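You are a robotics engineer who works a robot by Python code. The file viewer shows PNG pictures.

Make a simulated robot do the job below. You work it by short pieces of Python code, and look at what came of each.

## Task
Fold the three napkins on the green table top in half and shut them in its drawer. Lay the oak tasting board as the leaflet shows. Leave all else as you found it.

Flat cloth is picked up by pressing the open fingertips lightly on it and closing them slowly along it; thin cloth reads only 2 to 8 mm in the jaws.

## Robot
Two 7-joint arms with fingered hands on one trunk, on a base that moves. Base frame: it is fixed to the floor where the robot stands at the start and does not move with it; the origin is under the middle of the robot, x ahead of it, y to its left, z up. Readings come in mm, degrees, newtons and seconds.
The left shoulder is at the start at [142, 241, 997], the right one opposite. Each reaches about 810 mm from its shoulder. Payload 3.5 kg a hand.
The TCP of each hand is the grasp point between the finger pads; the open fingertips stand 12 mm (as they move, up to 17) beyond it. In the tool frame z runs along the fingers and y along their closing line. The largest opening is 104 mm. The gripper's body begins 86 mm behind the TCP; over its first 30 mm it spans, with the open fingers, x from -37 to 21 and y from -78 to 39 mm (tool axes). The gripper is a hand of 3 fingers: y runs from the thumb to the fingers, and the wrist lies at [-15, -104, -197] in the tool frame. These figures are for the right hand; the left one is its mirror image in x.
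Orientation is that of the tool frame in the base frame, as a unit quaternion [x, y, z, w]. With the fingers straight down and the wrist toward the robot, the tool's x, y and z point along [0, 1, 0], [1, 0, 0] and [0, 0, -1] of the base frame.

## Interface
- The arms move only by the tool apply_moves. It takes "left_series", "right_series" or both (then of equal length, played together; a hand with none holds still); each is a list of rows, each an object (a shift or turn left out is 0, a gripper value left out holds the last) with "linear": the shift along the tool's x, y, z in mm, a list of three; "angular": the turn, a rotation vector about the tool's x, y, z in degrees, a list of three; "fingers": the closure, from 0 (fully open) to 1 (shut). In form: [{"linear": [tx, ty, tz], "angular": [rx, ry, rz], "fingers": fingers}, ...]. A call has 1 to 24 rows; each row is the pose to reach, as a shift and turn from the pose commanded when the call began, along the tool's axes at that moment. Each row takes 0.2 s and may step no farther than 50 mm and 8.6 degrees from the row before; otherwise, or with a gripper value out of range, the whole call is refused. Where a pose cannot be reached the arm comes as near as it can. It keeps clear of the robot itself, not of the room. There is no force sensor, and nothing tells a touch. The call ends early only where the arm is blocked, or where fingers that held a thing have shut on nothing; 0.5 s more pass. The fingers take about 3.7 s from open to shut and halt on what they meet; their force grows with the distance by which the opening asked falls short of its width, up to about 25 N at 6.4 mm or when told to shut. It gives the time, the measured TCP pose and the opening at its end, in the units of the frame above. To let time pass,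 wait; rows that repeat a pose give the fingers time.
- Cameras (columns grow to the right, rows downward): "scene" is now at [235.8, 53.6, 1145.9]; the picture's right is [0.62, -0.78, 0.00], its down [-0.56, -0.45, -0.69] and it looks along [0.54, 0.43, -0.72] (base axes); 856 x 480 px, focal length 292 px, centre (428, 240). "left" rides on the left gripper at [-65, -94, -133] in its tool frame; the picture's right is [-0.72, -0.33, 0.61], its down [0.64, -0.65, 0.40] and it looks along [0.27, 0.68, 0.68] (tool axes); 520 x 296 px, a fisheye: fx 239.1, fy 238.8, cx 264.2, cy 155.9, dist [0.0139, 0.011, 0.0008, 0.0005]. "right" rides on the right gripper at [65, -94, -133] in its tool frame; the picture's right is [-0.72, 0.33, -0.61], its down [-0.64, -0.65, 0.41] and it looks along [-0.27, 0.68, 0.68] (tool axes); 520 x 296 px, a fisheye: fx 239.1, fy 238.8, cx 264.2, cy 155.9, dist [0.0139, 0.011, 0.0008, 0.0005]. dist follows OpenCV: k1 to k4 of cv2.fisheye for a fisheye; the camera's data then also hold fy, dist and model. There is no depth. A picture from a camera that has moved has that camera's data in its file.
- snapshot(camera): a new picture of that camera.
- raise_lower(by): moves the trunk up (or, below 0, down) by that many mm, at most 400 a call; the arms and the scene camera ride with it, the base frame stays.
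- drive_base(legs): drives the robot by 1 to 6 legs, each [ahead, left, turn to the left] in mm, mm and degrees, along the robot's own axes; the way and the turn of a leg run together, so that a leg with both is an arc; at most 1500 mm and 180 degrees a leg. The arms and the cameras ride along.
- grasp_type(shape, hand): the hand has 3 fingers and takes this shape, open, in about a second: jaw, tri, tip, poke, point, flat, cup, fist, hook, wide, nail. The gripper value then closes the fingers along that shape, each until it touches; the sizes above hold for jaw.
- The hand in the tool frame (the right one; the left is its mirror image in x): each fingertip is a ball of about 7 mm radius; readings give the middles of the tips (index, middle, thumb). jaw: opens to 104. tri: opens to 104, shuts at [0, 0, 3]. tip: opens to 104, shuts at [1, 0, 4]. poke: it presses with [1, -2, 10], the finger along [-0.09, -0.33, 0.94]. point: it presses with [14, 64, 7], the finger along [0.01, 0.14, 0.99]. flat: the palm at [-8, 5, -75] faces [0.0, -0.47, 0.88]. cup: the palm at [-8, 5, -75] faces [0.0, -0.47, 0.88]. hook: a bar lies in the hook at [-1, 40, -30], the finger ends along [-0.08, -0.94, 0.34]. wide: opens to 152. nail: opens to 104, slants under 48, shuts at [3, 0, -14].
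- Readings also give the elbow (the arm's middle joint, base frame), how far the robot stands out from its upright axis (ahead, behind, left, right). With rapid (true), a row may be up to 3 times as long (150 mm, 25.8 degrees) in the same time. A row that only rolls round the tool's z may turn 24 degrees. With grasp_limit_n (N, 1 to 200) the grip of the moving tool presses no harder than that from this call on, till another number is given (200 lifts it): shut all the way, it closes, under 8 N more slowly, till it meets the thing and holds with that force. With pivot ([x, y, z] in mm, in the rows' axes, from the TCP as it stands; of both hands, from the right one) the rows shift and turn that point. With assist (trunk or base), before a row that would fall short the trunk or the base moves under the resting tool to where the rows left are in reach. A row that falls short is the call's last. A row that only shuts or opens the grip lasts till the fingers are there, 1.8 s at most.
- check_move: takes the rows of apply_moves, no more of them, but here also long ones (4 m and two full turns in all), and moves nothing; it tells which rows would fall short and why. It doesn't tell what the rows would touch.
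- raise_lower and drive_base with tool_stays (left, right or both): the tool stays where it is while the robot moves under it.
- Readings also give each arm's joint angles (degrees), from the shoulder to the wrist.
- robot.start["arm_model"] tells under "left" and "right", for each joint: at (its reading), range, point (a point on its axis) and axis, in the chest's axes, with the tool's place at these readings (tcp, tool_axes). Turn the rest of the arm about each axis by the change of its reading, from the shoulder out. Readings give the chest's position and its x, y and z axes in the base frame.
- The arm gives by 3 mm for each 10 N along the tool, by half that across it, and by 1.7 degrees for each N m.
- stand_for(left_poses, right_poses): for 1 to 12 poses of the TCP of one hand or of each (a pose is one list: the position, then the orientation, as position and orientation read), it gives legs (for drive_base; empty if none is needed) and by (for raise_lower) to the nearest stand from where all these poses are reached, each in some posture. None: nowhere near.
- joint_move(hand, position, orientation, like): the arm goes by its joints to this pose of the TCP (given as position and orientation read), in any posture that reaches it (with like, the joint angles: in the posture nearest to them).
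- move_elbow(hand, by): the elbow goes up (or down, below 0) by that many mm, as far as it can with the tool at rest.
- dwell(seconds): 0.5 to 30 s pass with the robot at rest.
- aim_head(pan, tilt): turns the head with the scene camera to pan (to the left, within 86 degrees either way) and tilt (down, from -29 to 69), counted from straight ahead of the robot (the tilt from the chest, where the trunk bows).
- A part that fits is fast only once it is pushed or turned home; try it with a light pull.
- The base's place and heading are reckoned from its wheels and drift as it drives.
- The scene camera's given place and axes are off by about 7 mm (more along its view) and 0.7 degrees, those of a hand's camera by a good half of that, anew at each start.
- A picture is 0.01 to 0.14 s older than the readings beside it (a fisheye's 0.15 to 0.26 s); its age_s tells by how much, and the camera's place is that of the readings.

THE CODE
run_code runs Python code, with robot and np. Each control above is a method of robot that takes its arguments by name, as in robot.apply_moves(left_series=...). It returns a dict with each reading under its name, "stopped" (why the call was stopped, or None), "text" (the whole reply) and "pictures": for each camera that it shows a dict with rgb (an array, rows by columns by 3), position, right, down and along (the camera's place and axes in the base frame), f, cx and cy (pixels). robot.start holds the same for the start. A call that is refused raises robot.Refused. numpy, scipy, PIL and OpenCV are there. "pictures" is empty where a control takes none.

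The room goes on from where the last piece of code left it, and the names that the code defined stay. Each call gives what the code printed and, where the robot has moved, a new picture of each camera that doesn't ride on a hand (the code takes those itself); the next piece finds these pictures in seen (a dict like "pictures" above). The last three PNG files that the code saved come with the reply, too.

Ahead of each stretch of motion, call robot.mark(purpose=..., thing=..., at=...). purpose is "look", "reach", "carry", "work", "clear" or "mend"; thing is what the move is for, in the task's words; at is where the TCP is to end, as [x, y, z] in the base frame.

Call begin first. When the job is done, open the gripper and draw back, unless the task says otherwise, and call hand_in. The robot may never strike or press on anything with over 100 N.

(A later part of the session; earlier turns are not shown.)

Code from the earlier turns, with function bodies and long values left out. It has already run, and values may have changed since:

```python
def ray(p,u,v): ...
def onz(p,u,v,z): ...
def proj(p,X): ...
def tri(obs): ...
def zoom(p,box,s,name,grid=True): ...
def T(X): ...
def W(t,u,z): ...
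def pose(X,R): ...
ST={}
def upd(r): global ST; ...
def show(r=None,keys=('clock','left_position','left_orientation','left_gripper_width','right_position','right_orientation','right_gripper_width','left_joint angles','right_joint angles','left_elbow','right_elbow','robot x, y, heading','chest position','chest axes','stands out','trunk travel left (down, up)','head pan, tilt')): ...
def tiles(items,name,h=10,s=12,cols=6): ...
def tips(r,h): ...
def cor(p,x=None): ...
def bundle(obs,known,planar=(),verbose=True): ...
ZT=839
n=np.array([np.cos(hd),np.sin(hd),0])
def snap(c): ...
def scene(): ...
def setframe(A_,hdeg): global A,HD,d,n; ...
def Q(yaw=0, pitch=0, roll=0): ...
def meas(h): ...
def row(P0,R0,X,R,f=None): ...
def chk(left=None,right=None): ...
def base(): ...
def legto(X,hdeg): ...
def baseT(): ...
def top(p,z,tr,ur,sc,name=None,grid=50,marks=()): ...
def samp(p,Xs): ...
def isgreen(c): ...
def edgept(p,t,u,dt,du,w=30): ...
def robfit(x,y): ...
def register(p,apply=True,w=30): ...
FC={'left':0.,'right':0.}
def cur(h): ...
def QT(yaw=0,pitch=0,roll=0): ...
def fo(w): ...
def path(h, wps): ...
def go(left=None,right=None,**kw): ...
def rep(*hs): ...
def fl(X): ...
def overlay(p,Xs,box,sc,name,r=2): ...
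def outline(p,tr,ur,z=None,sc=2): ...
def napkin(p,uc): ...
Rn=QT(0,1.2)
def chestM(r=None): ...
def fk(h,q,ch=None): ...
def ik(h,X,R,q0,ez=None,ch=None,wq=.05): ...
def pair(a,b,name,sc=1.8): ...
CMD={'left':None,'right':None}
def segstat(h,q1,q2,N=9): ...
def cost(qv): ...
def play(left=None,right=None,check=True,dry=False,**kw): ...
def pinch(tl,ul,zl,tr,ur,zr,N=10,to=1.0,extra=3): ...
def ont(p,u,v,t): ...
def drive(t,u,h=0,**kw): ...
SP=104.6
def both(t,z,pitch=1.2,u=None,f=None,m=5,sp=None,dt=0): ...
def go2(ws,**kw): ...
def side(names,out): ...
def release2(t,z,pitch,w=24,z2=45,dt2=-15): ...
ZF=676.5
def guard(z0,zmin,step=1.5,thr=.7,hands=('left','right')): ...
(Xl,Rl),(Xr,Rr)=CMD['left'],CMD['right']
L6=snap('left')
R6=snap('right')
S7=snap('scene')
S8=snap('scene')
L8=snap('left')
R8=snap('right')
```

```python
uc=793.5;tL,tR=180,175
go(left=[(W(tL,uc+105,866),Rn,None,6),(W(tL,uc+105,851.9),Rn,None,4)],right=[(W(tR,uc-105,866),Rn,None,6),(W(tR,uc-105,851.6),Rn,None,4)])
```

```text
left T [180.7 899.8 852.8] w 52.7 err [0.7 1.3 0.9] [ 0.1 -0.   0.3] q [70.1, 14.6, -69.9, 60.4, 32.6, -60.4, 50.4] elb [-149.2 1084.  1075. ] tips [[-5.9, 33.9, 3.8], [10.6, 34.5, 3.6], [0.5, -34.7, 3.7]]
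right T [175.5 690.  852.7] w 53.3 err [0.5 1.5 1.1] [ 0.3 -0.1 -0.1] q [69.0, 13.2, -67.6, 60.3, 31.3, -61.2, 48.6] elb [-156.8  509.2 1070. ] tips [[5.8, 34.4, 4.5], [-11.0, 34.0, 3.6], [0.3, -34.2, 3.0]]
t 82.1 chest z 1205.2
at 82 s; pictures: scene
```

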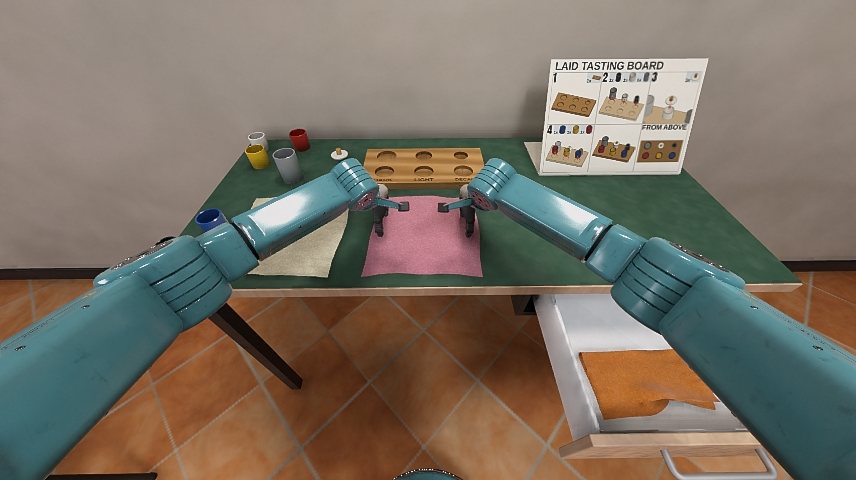

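```python
robot.mark(purpose="work",thing="the pink napkin: pinch its middle line",at=fl(W(178,uc,852)))
pinch(tL,uc+105,851.9,tR,uc-105,851.6,N=11,extra=0)
L8=snap('left');R8=snap('right');S8=snap('scene');pair(L8,R8,'a.png')
top(S8,ZT+1.5,(-20,340),(610,980),2.5,'b.png')
```

```text
left T [180.8 899.6 853.2] w 0.0 err [0.8 1.1 1.3] [-0.1 -0.1  0.3] q [70.1, 14.7, -69.9, 60.5, 32.4, -60.4, 50.6] elb [-149.2 1084.  1075. ] tips [[-6.4, 5.5, 5.7], [11.1, 2.3, 4.8], [0.6, -4.5, 3.6]]
right T [175.4 690.4 852.8] w 0.0 err [0.4 1.9 1.2] [ 0.1 -0.  -0.3] q [68.9, 13.3, -67.6, 60.4, 31.2, -61.1, 48.7] elb [-156.8  509.2 1070. ] tips [[7.6, 3.9, 5.4], [-10.8, 3.0, 4.6], [-1.6, -4.6, 3.6]]
t 86.6 chest z 1205.2
at 87 s; pictures: scene, a.png, b.png
```

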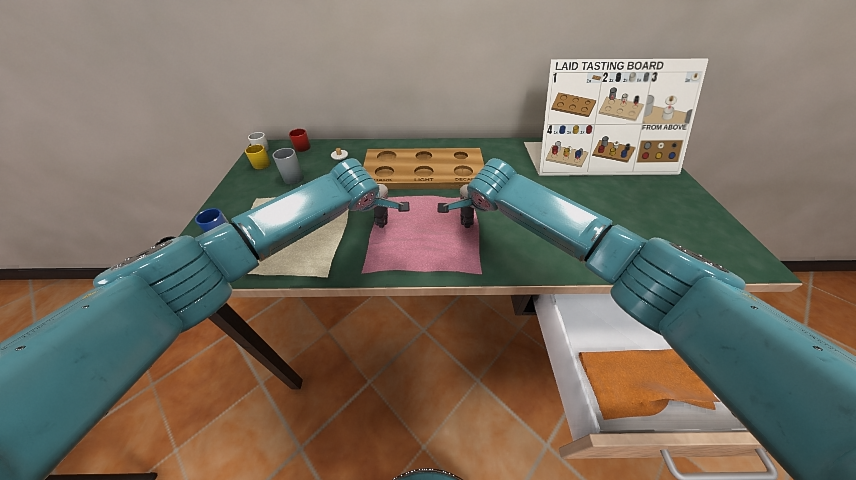

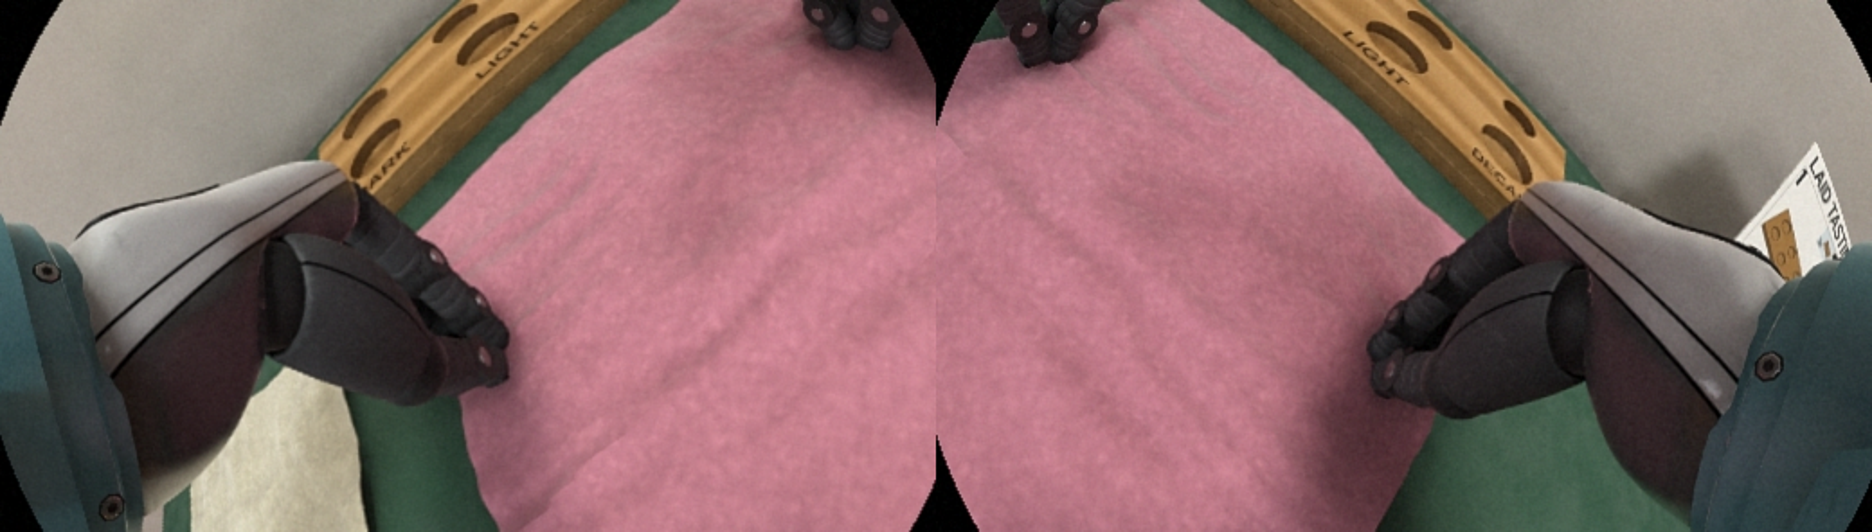

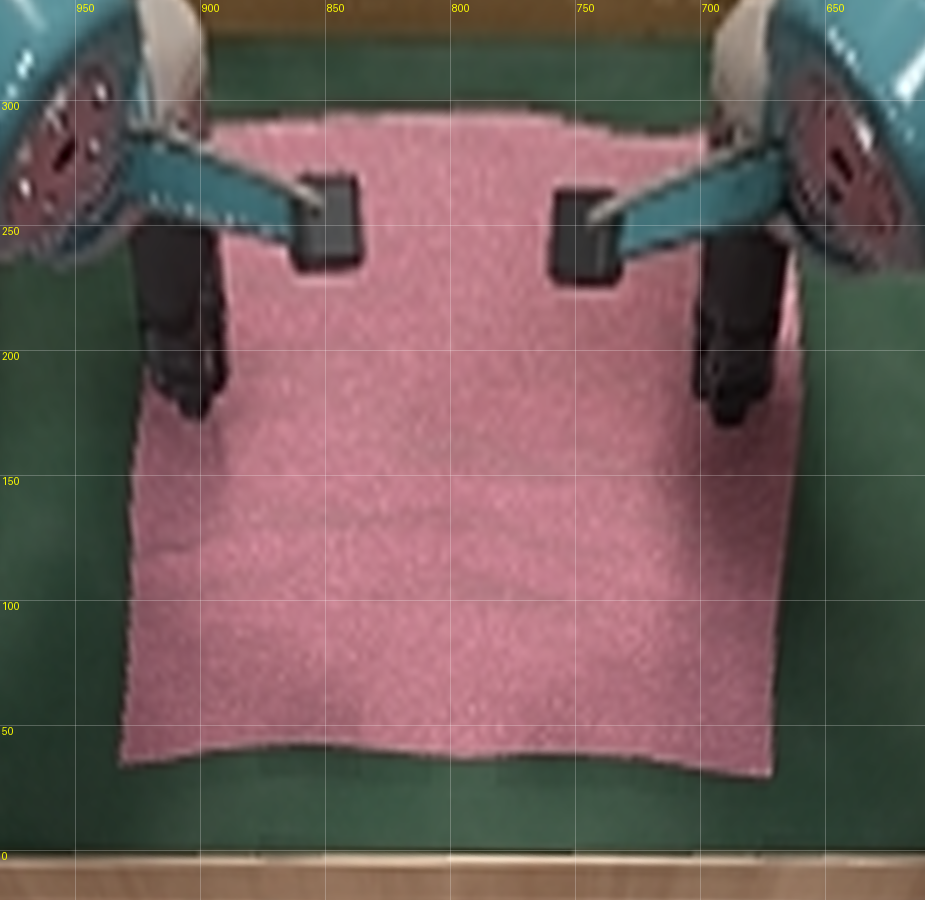

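```python
robot.mark(purpose="mend",thing="the pink napkin: pinch its middle line anew",at=fl(W(168,uc,851)))
tL,tR=171,166;f64=fo(66)
wl=[(W(178,uc+105,859),Rn,1.0,2),(W(tL,uc+105,860),Rn,f64,11),(W(tL,uc+105,858),Rn,f64,2),(W(tL,uc+105,850.5),Rn,f64,3)]
wr=[(W(173,uc-105,859),Rn,1.0,2),(W(tR,uc-105,860),Rn,f64,11),(W(tR,uc-105,858),Rn,f64,2),(W(tR,uc-105,850.3),Rn,f64,3)]
go(left=wl,right=wr,check=False)
def hems(p,uc,us=(-75,0,75)):
    out=[]
    for u in us:
        ts=np.arange(8,320,.5);c,ok=samp(p,np.array([W(t,uc+u,ZT+1.5) for t in ts]));m=(c[:,0]-c[:,1]>-8)&(c.sum(1)>250)
        i=np.nonzero(m)[0];out.append((ts[i.min()],ts[i.max()]))
    return out
LOG=[]
def look(uc):
    a,b,c=snap('left'),snap('right'),snap('scene');LOG.append((a,b,c,ST));print('hems',hems(c,uc));return a,b,c
a,b,c=look(uc);pair(a,b,'a.png')
```

```text
left T [171.5 899.  852.3] w 63.9 err [0.5 0.5 1.8] [ 0.1 -0.   0.3] q [70.0, 16.3, -71.5, 64.1, 32.6, -61.5, 52.9] elb [-150.6 1092.  1074. ] tips [[-5.7, 40.3, 4.2], [11.1, 40.1, 4.2], [1.1, -40.8, 3.1]]
right T [166.4 690.1 852.2] w 65.2 err [0.4 1.6 1.9] [ 0.3 -0.1 -0.1] q [68.8, 15.0, -69.1, 64.1, 31.4, -62.3, 50.9] elb [-158.9  500.4 1069. ] tips [[6.5, 40.3, 3.5], [-11.1, 39.5, 4.5], [-0.7, -42.0, 2.5]]
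t 93.2 chest z 1205.0
hems [(np.float64(36.0), np.float64(286.0)), (np.float64(36.0), np.float64(297.0)), (np.float64(42.5), np.float64(292.5))]
at 93 s; pictures: scene, a.png
```

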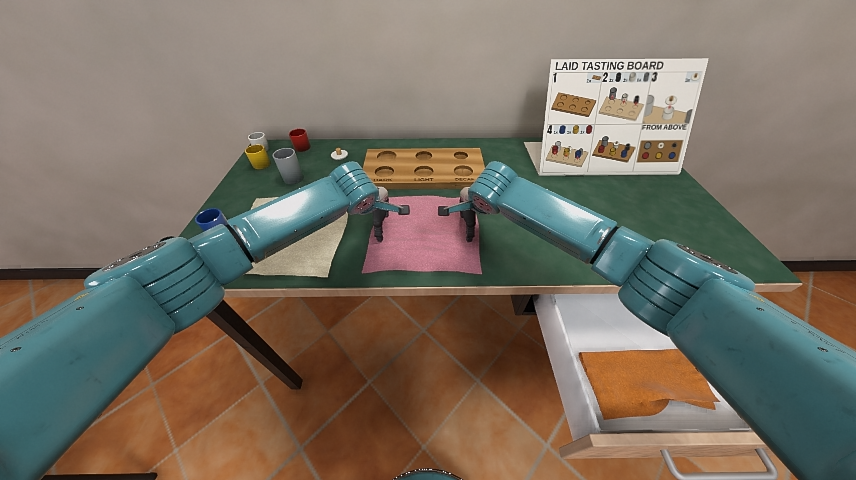

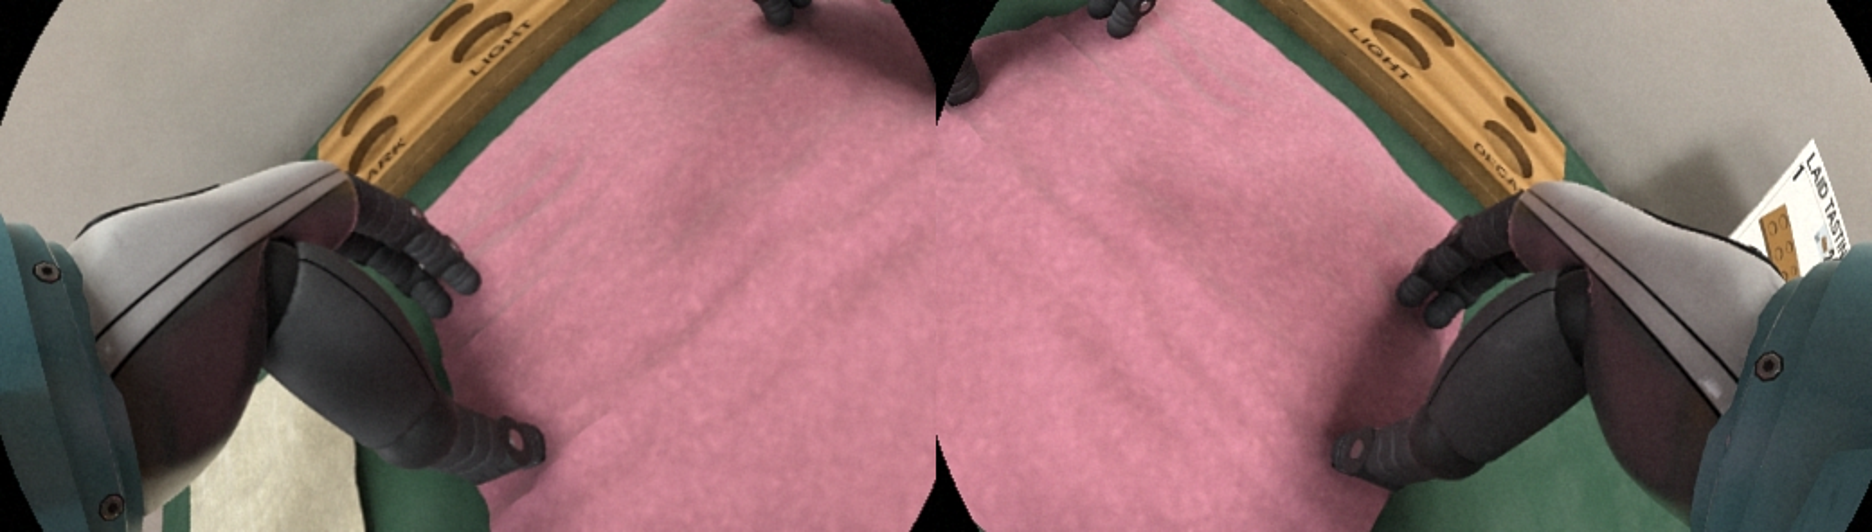

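```python
def closeto(w,N):
    f0=FC['left'];fs=np.linspace(f0,fo(w),N+1)[1:]
    try: play(check=False,**{h:[(cur(h)[0],cur(h)[1],f) for f in fs] for h in('left','right')})
    except Exception as e: print('EXC',e);rep()
closeto(54,3);a,b,c=look(uc);pair(a,b,'a.png')
closeto(42,3);a,b,c=look(uc);pair(a,b,'b.png')
```

```text
STOPPED stopped in row 3 (left hand): the held thing left the tool; the commanded pose is now the measured one
clock: 94.9
left_position: [510.0, 940.9, 852.8]
left_orientation: [0.578, 0.816, 0.009, 0.005]
left_gripper_width: 61.2
left_shape: jaw
left_fingertips: [[-6.1, 33.1, 4.0], [11.7, 34.5, 3.0], [0.5, -42.7, 3.0]]
left_joint angles: [70.1, 16.2, -71.4, 64.1, 32.6, -61.6, 52.9]
left_elbow: [141.0, 1014.0, 1074.0]
right_position: [575.3, 742.4, 852.7]
right_orientation: [0.575, 0.818, 0.006, 0.005]
right_gripper_width: 58.0
right_shape: jaw
right_fingertips: [[5.8, 33.8, 3.5], [-11.0, 33.8, 4.2], [0.5, -37.7, 2.4]]
right_joint angles: [68.9, 14.9, -69.0, 64.0, 31.4, -62.4, 50.9]
right_elbow: [332.0, 455.0, 1069.0]
left joints allow a turn about the tool's z of: [60.0, -50.0]
right joints allow a turn about the tool's z of: [50.0, -60.0]
trunk travel left (down, up): [-299.0, 455.0]
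robot x, y, heading: [-78.8, 622.3, 19.1]
stands out: [730.0, 240.0, 370.0, 370.0]
chest position: [-34.5, 637.8, 1204.8]
chest axes: [[0.9378, 0.3226, -0.1282], [-0.3253, 0.9456, 0.0], [0.1213, 0.0417, 0.9917]]
head pan, tilt: [0.0, 48.0]
stopped in row 3 (left hand): the held thing left the tool; the commanded pose is now the measured one
EXC stopped
left T [172.4 899.1 852.8] w 61.2  q [70.1, 16.2, -71.4, 64.1, 32.6, -61.6, 52.9] elb [-150.6 1092.  1074. ] tips [[-6.1, 33.1, 4.0], [11.7, 34.5, 3.0], [0.5, -42.7, 3.0]]
right T [167.1 690.2 852.7] w 58.0  q [68.9, 14.9, -69.0, 64.0, 31.4, -62.4, 50.9] elb [-158.6  501.3 1069. ] tips [[5.8, 33.8, 3.5], [-11.0, 33.8, 4.2], [0.5, -37.7, 2.4]]
t 94.9 chest z 1204.8
hems [(np.float64(45.5), np.float64(288.5)), (np.float64(49.5), np.float64(298.0)), (np.float64(60.0), np.float64(294.0))]
left T [172.5 899.2 853. ] w 42.8 err [0.1 0.1 0.2] [0. 0. 0.] q [70.1, 16.3, -71.4, 64.1, 32.5, -61.5, 52.9] elb [-150.6 1092.  1074. ] tips [[-6.3, 28.0, 3.4], [10.7, 27.5, 4.2], [-0.1, -28.4, 2.2]]
right T [166.4 689.6 852.9] w 40.0 err [-0.7 -0.6  0.2] [-0.1  0.1 -0.2] q [68.8, 15.2, -69.0, 64.5, 31.3, -62.5, 51.0] elb [-159.3  499.4 1069. ] tips [[5.6, 28.0, 4.3], [-11.2, 27.7, 3.8], [0.0, -28.9, 2.7]]
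t 97.4 chest z 1204.9
hems [(np.float64(45.5), np.float64(286.0)), (np.float64(49.5), np.float64(297.0)), (np.float64(60.0), np.float64(294.0))]
at 97 s; pictures: scene, a.png, b.png
```

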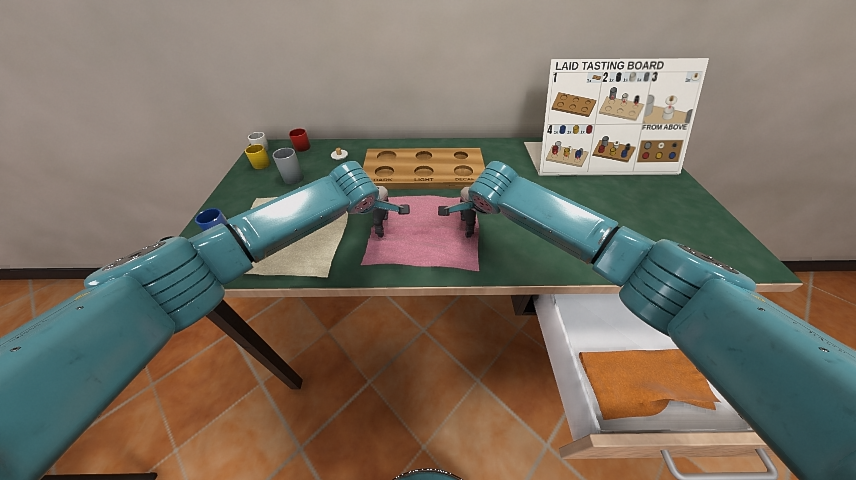

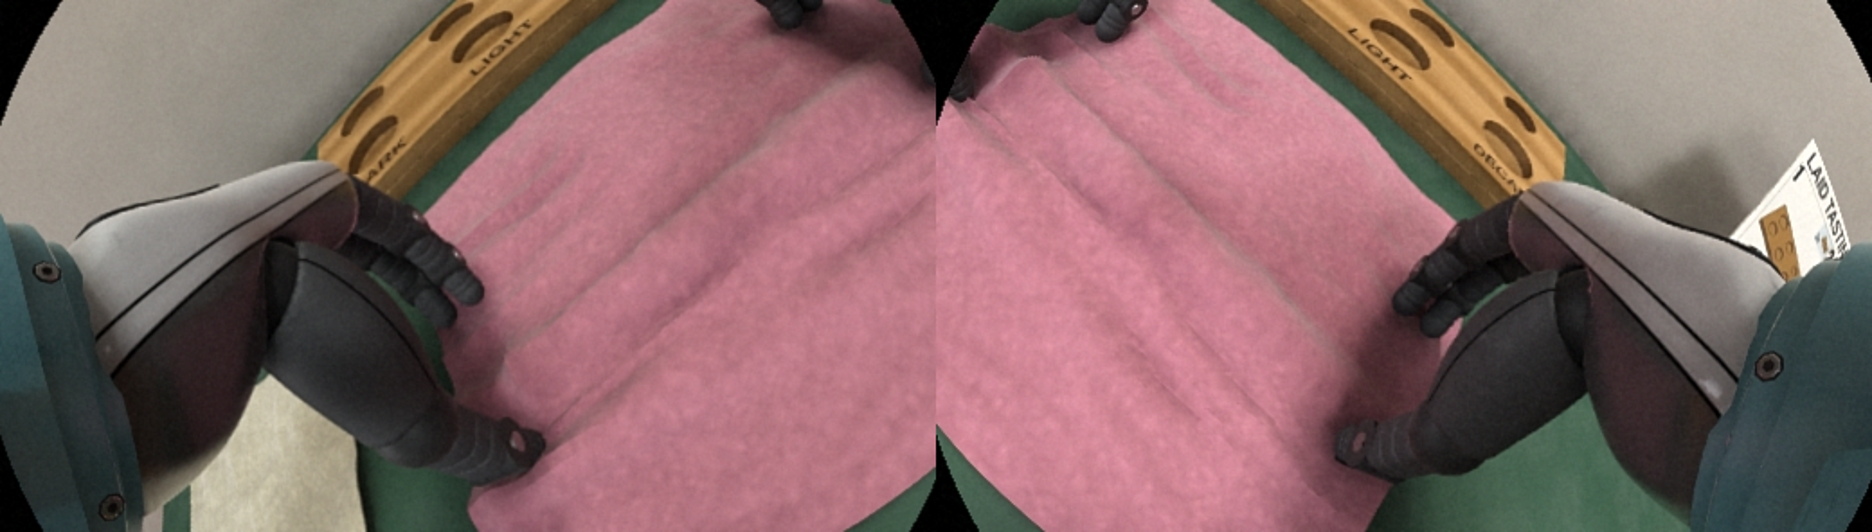

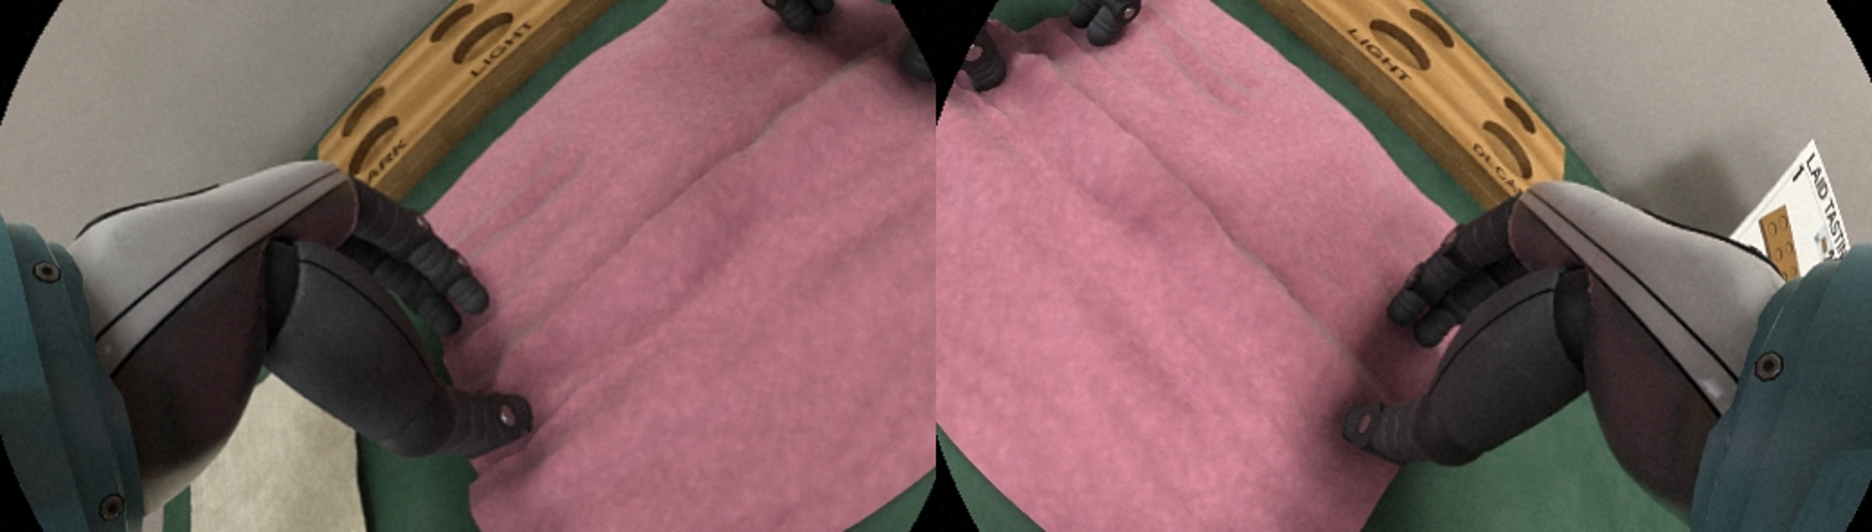

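```python
FC['left']=FC['right']=fo(42)
pinch(tL,uc+105,851.4,tR,uc-105,851.2,N=9,extra=0)
a,b,c=look(uc);pair(a,b,'a.png');top(c,ZT+1.5,(-20,340),(610,980),2.5,'b.png')
```

```text
left T [171.2 899.  851.2] w 5.4 err [ 0.2  0.5 -0.2] [0.  0.1 0.3] q [69.8, 16.4, -71.5, 64.4, 32.3, -61.6, 53.1] elb [-151.2 1093.3 1073. ] tips [[-8.9, 7.8, 2.0], [10.1, 5.6, 1.5], [-1.8, 4.0, -1.9]]
right T [165.5 687.5 850.7] w 2.9 err [-0.5 -1.  -0.5] [-0.2  0.2 -0.1] q [68.3, 15.8, -69.0, 65.2, 30.6, -62.1, 51.5] elb [-161.2  496.9 1067. ] tips [[9.3, 5.3, 3.2], [-10.1, 5.4, 0.4], [0.2, 3.3, -1.3]]
t 100.6 chest z 1204.9
hems [(np.float64(59.5), np.float64(286.0)), (np.float64(57.5), np.float64(297.0)), (np.float64(62.5), np.float64(295.0))]
at 101 s; pictures: scene, a.png, b.png
```

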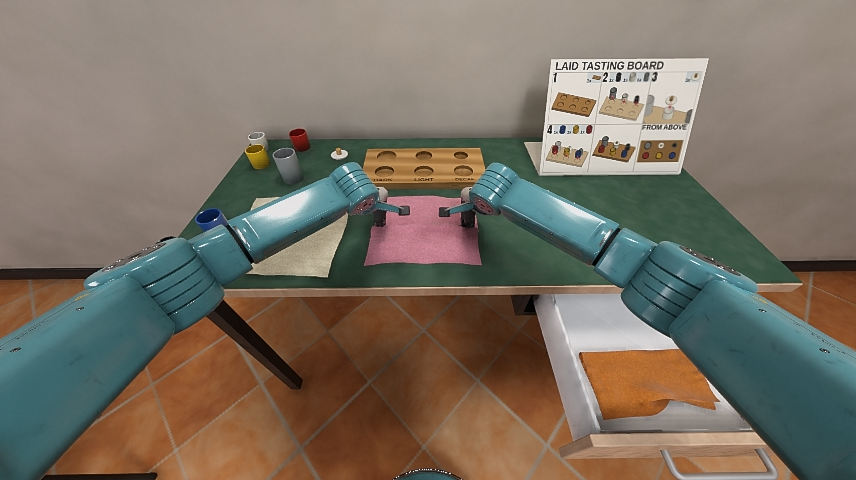

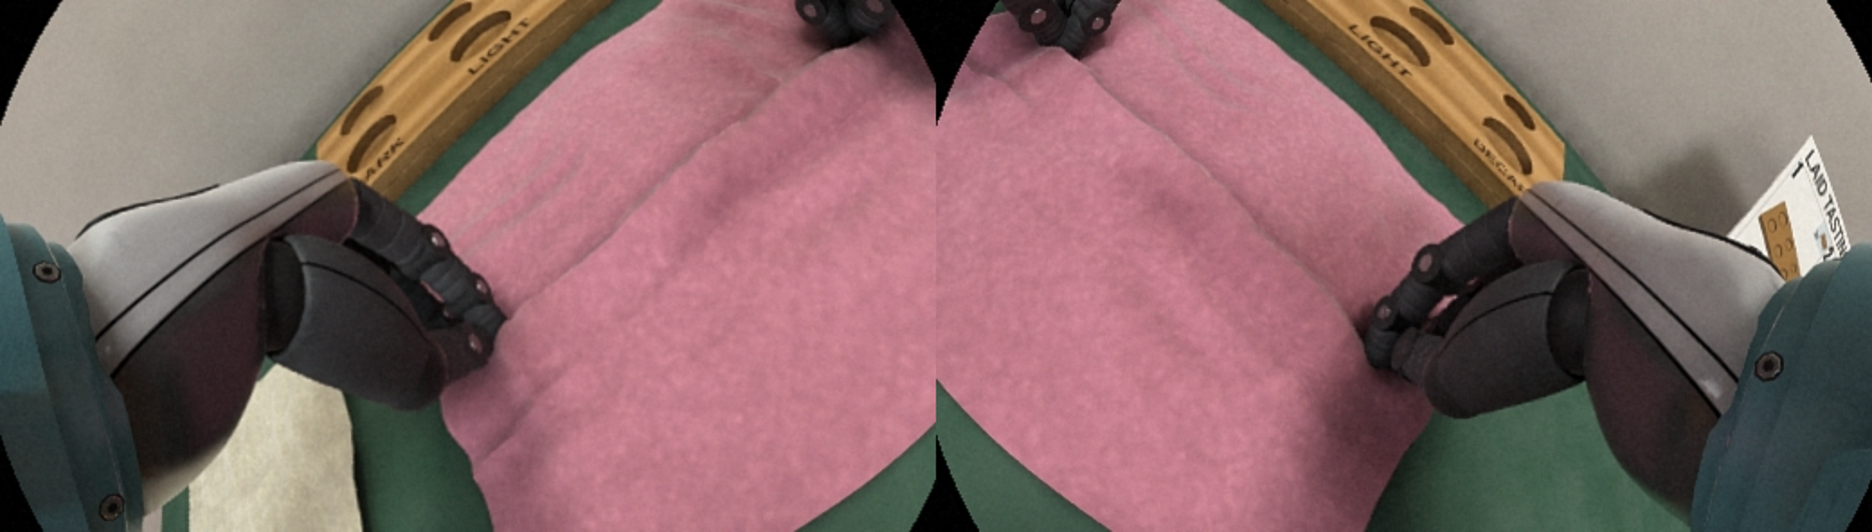

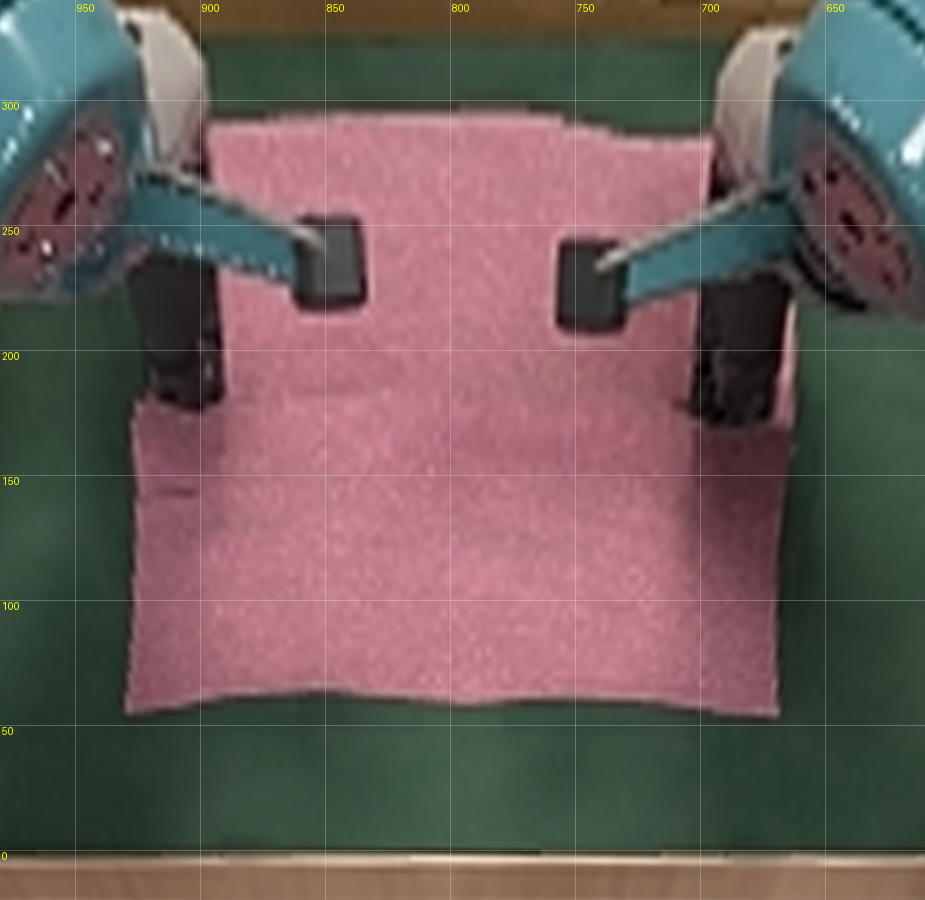

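```python
robot.mark(purpose="work",thing="the pink napkin: fold it in half by lifting its middle line",at=fl(W(150,uc,1005)))
try:
    go(left=[(W(tL,uc+105,875),Rn,None,4),(W(160,uc+106,1005),Rn,None,11)],right=[(W(tR,uc-105,875),Rn,None,4),(W(158,uc-106,1005),Rn,None,11)])
except Exception as e: print('EXC',e)
a,b,c=snap('left'),snap('right'),snap('scene');pair(a,b,'a.png');zoom(c,(330,100,520,280),5,'b.png')
```

```text
STOPPED stopped in row 1 (right hand): the held thing left the tool; the commanded pose is now the measured one
clock: 102.1
left_position: [508.7, 940.1, 853.8]
left_orientation: [0.575, 0.818, 0.009, 0.007]
left_gripper_width: 3.4
left_shape: jaw
left_fingertips: [[-3.7, 9.2, 2.5], [11.4, 5.1, 0.0], [1.1, 3.8, -1.9]]
left_joint angles: [70.0, 16.5, -71.3, 64.9, 32.1, -62.2, 53.7]
left_elbow: [140.0, 1015.0, 1074.0]
right_position: [574.7, 739.0, 852.0]
right_orientation: [0.575, 0.818, 0.009, 0.007]
right_gripper_width: 0.0
right_shape: jaw
right_fingertips: [[7.1, 1.1, 4.1], [-11.7, -1.1, 3.2], [-1.7, 8.9, -0.2]]
right_joint angles: [68.4, 15.8, -69.0, 65.4, 30.8, -62.4, 51.4]
right_elbow: [332.0, 450.0, 1067.0]
left joints allow a turn about the tool's z of: [60.0, -50.0]
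right joints allow a turn about the tool's z of: [50.0, -60.0]
trunk travel left (down, up): [-299.0, 455.0]
robot x, y, heading: [-78.8, 622.3, 19.1]
stands out: [710.0, 240.0, 380.0, 370.0]
chest position: [-34.4, 637.7, 1204.8]
chest axes: [[0.9378, 0.3225, -0.1283], [-0.3252, 0.9456, 0.0001], [0.1213, 0.0417, 0.9917]]
head pan, tilt: [0.0, 48.0]
stopped in row 1 (right hand): the held thing left the tool; the commanded pose is now the measured one
EXC stopped
at 103 s; pictures: scene, a.png, b.png
```

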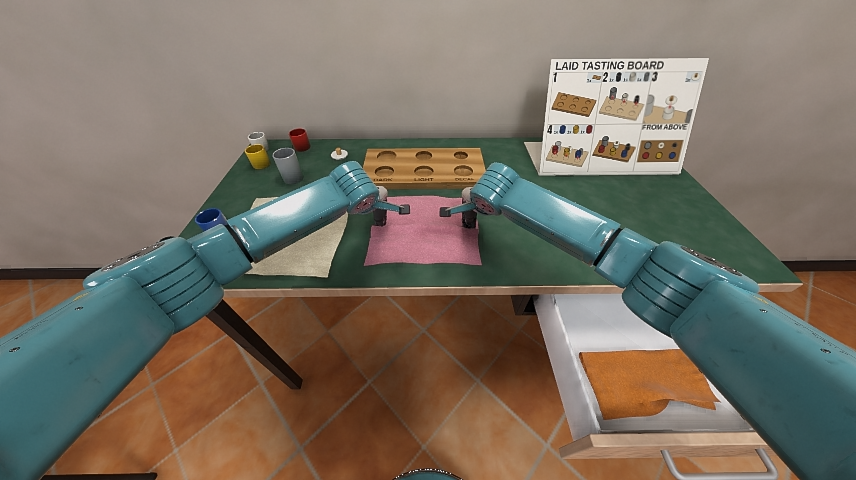

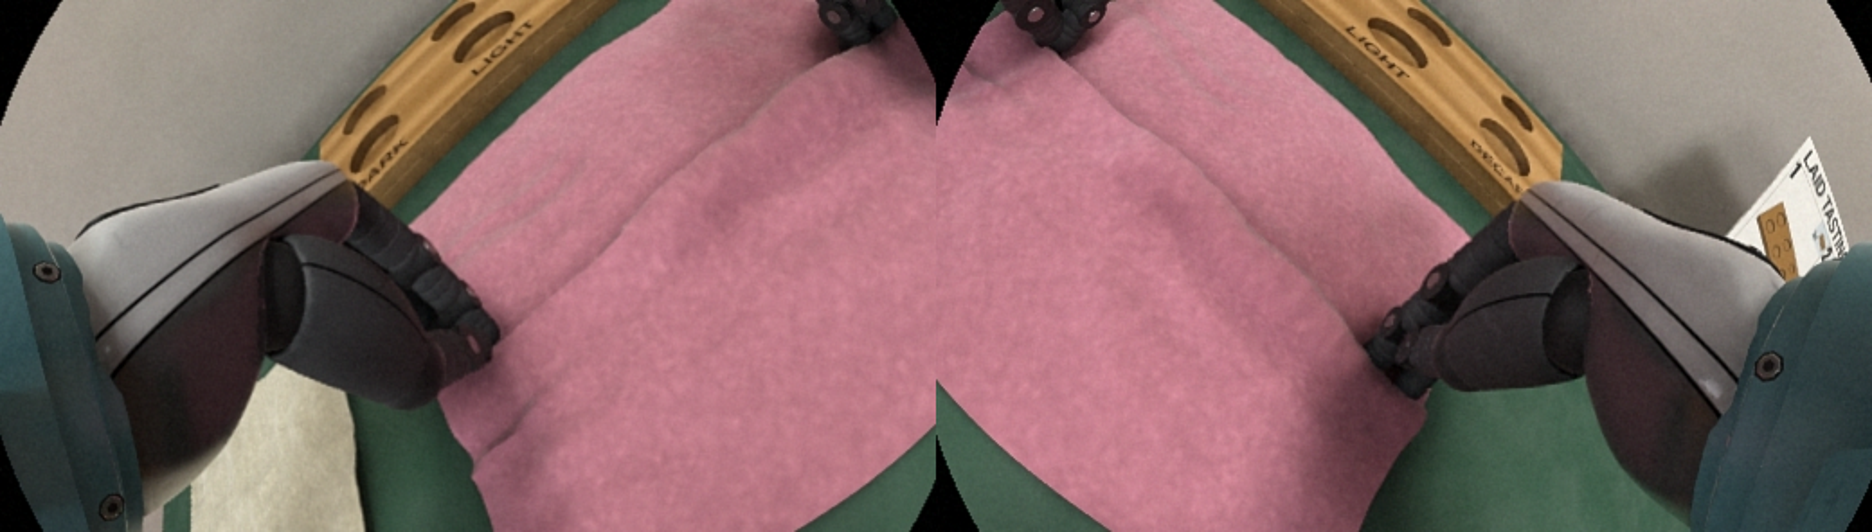

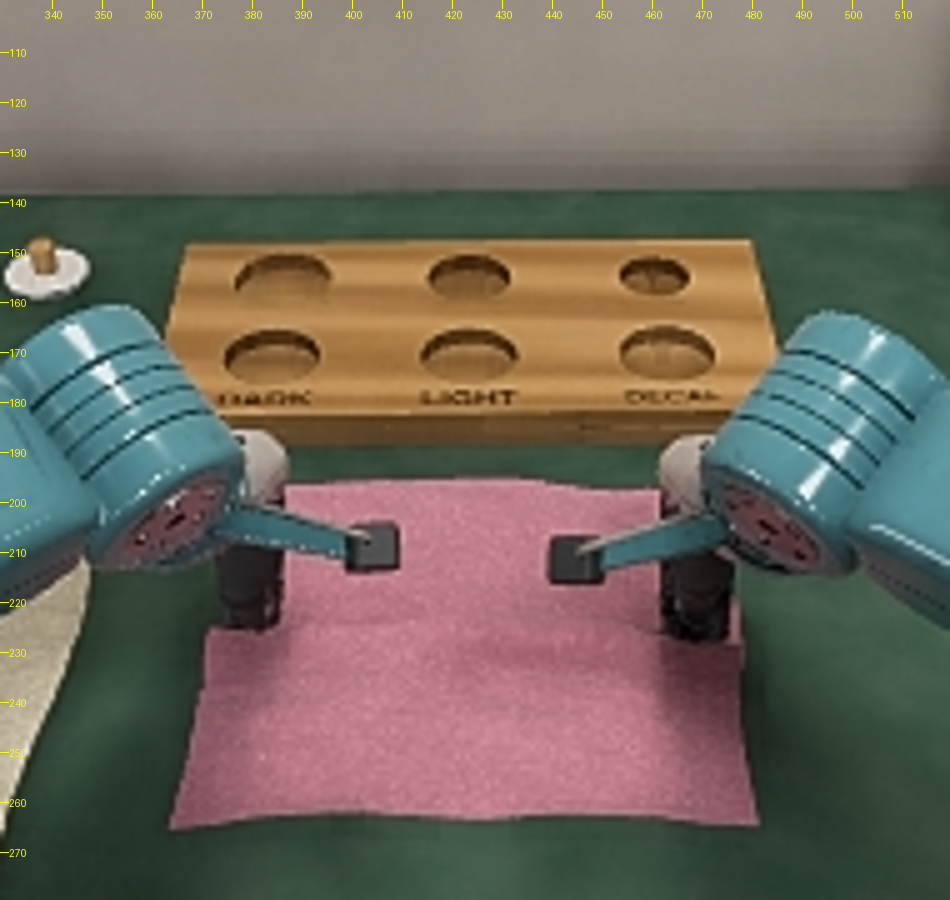

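```python
robot.mark(purpose="mend",thing="the pink napkin: pinch its middle line anew",at=fl(W(168,uc,851)))
FC['left']=FC['right']=1.0
tL,tR=170,167;f40=fo(42);Rm=QT(0,-2)
def regrip(h,t,u,z,R,f,up=862,nopen=8):
    X,R0=cur(h);T0=T(X)
    return [(W(T0[0],T0[1],up-2),R0,fo(12),3),(W(t,u,up),R,f,nopen-3),(W(t,u,up-3),R,f,2),(W(t,u,z),R,f,3)]
go(left=regrip('left',tL,uc+105,851.4,Rm,f40),right=regrip('right',tR,uc-105,851.2,Rm,f40),check=False)
a,b,c=look(uc);pair(a,b,'a.png')
```

```text
left T [170.4 898.7 853.2] w 41.0 err [0.4 0.2 1.8] [-0.2 -0.  -0.3] q [70.9, 14.8, -70.3, 61.0, 35.6, -63.2, 50.1] elb [-147.9 1084.6 1078. ] tips [[-6.8, 28.9, 4.4], [10.9, 28.4, 4.4], [0.1, -28.3, 2.1]]
right T [167.4 688.8 853. ] w 40.7 err [0.4 0.3 1.8] [-0.3  0.  -0.3] q [69.7, 13.6, -67.9, 60.7, 34.4, -63.2, 47.5] elb [-155.3  507.6 1073. ] tips [[6.1, 27.8, 3.8], [-11.2, 28.2, 3.7], [-0.3, -29.1, 2.9]]
t 105.8 chest z 1205.0
hems [(np.float64(60.0), np.float64(286.0)), (np.float64(58.0), np.float64(296.0)), (np.float64(62.5), np.float64(294.0))]
at 106 s; pictures: scene, a.png
```

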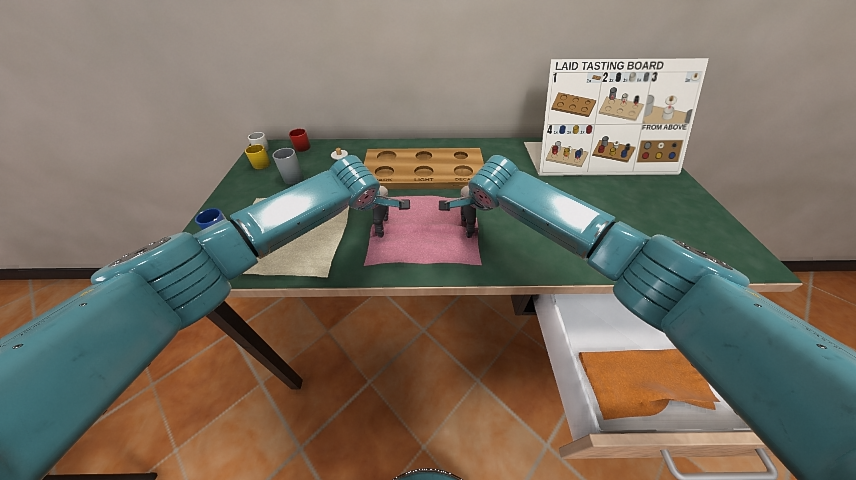

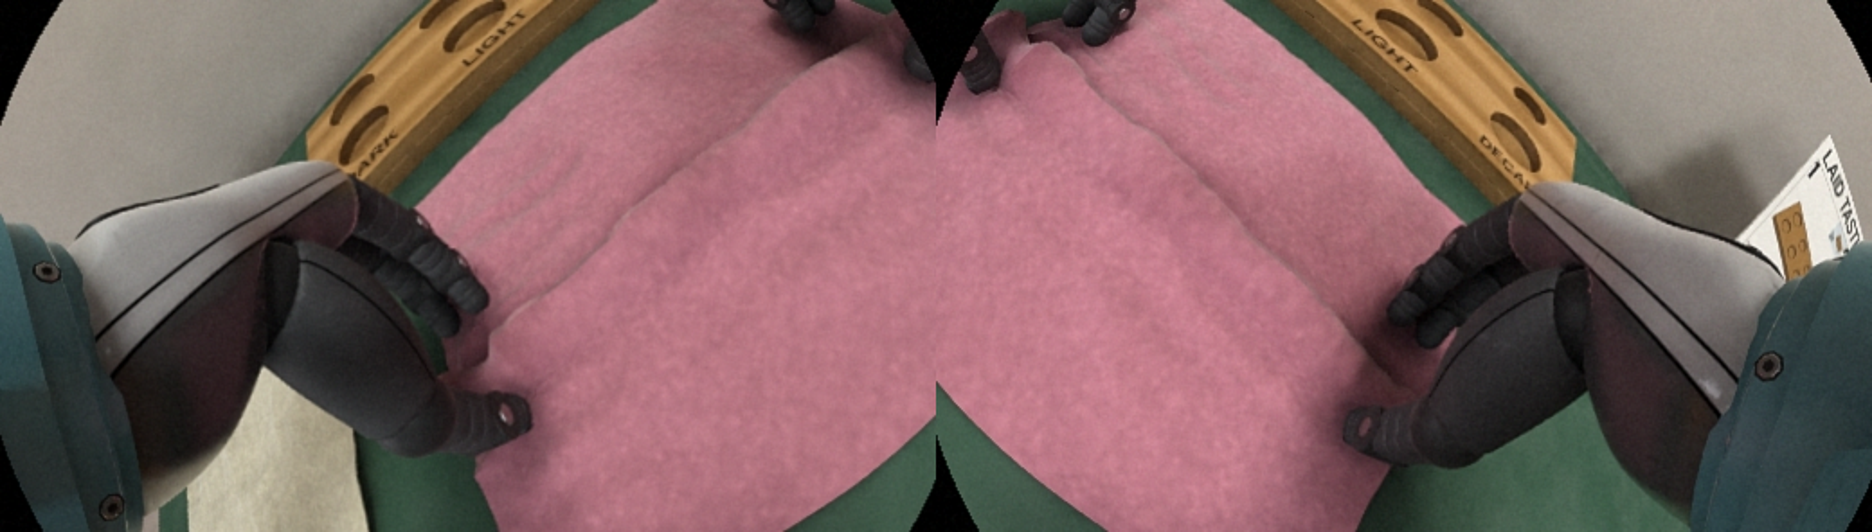

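```python
def closeto(w,N,dz=0,**kw):
    f0=FC['left'];fs=np.linspace(f0,fo(w),N+1)[1:]
    try: play(check=False,**{h:[(cur(h)[0]+[0,0,dz],cur(h)[1],f) for f in fs] for h in('left','right')},**kw)
    except Exception as e: print('EXC',e);rep()
closeto(0,8,dz=.3,grasp_limit_n=8)
a,b,c=look(uc);pair(a,b,'a.png');top(c,ZT+1.5,(-20,340),(610,980),2.5,'b.png')
```

```text
left T [170.  898.7 851.7] w 12.4 err [-0.   0.2  0. ] [-0.   0.  -0.3] q [70.8, 14.7, -70.4, 60.9, 35.7, -63.1, 50.1] elb [-147.9 1084.6 1077. ] tips [[-5.8, 8.9, 2.6], [11.8, 11.4, 1.7], [-1.4, -4.4, 0.0]]
right T [166.7 689.3 852.8] w 0.0 err [-0.3  0.8  1.3] [-0.1  0.2 -0.3] q [69.7, 13.6, -67.9, 60.7, 34.7, -63.3, 47.4] elb [-155.3  507.6 1073. ] tips [[7.1, 2.8, 4.3], [-9.3, 4.1, 4.6], [0.0, -5.0, 3.0]]
t 109.5 chest z 1204.9
hems [(np.float64(71.0), np.float64(281.5)), (np.float64(63.5), np.float64(291.5)), (np.float64(64.5), np.float64(288.0))]
at 110 s; pictures: scene, a.png, b.png
```

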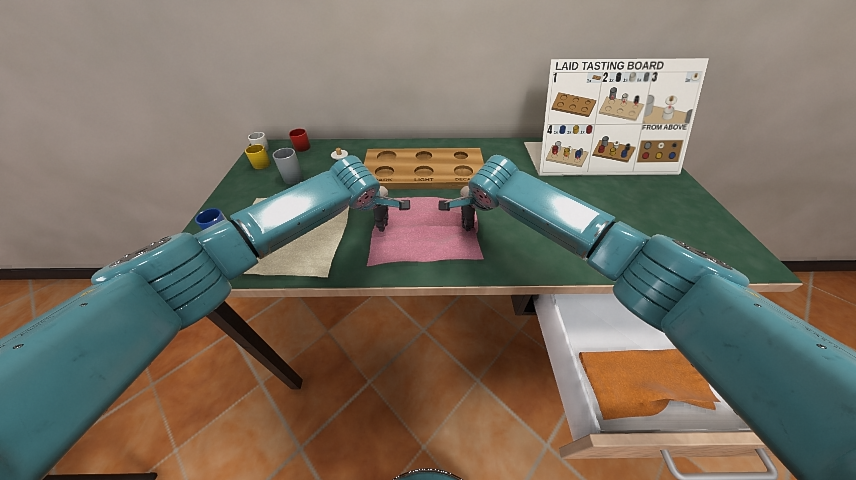

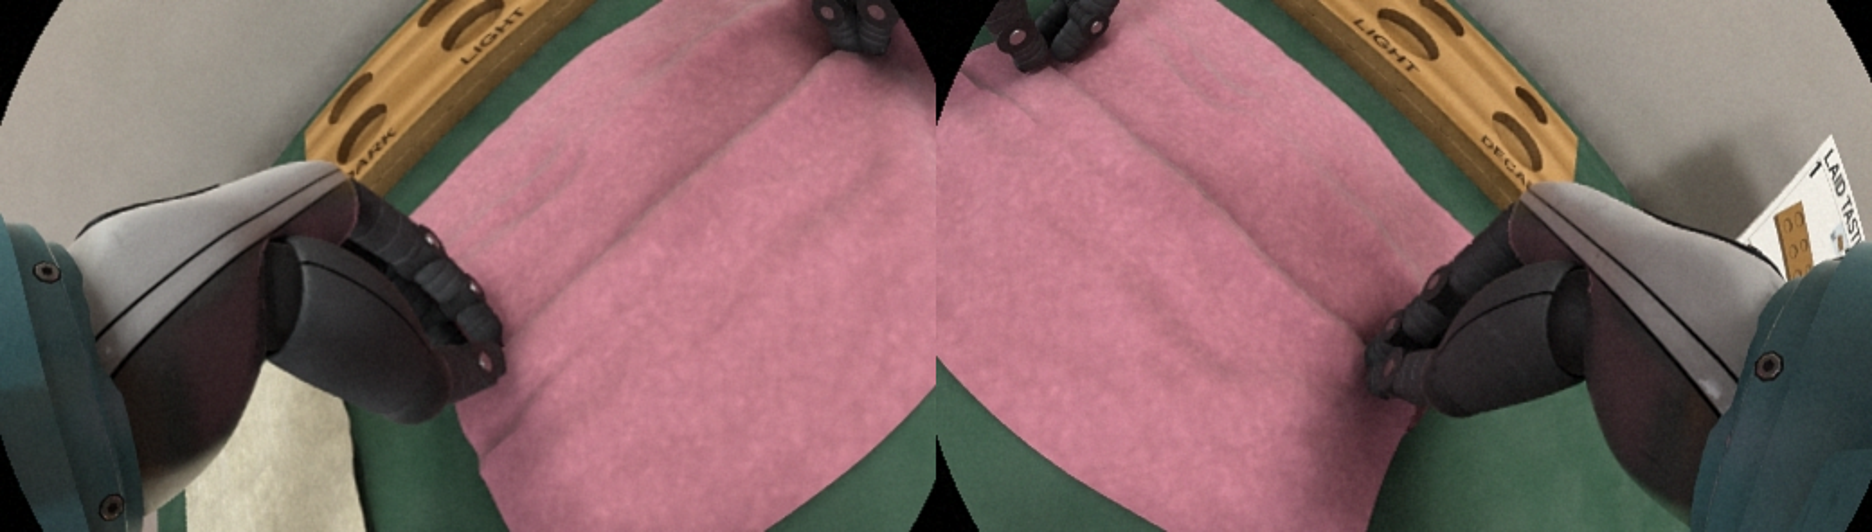

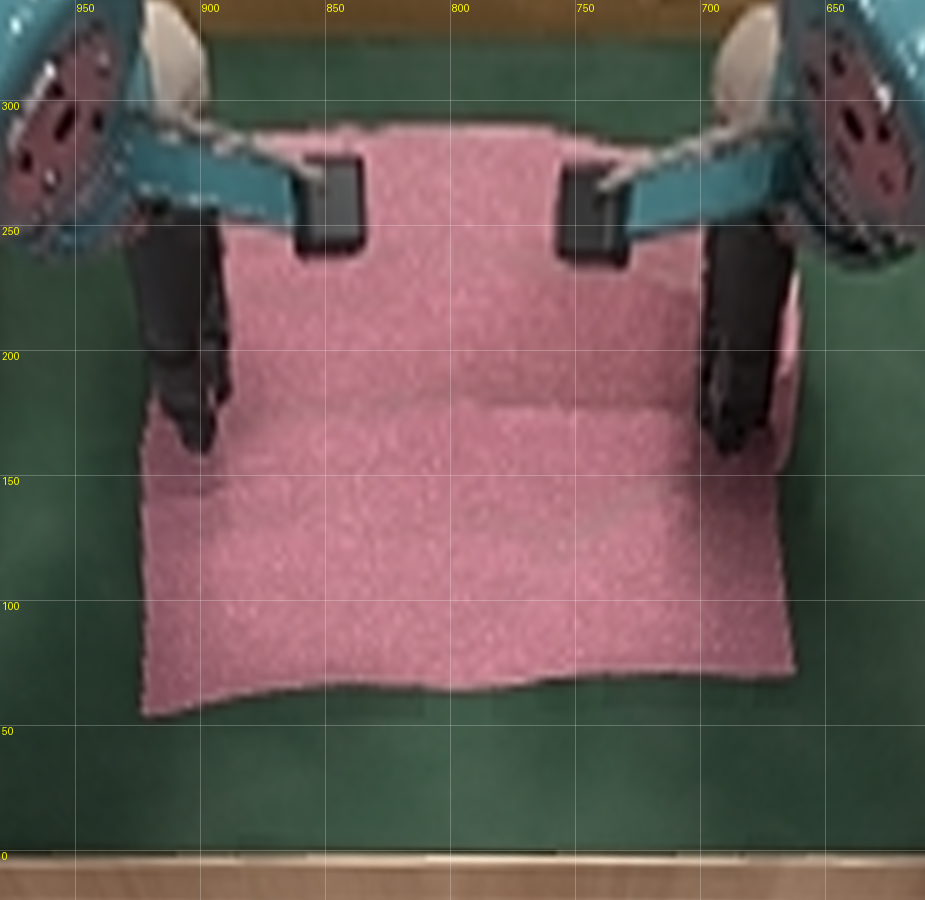

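```python
zoom(a,(220,140,340,260),7,'t1.png');zoom(b,(190,140,310,260),7,'t2.png');side(['t1.png','t2.png'],'a.png')
zoom(a,(400,0,520,80),7,'t1.png');zoom(b,(0,0,120,80),7,'t2.png');side(['t1.png','t2.png'],'b.png')
a0,b0=LOG[-2][:2]
zoom(a0,(400,0,520,80),7,'t1.png');zoom(b0,(0,0,120,80),7,'t2.png');side(['t1.png','t2.png'],'c.png')
```

```text
at 110 s; pictures: a.png, b.png, c.png
```

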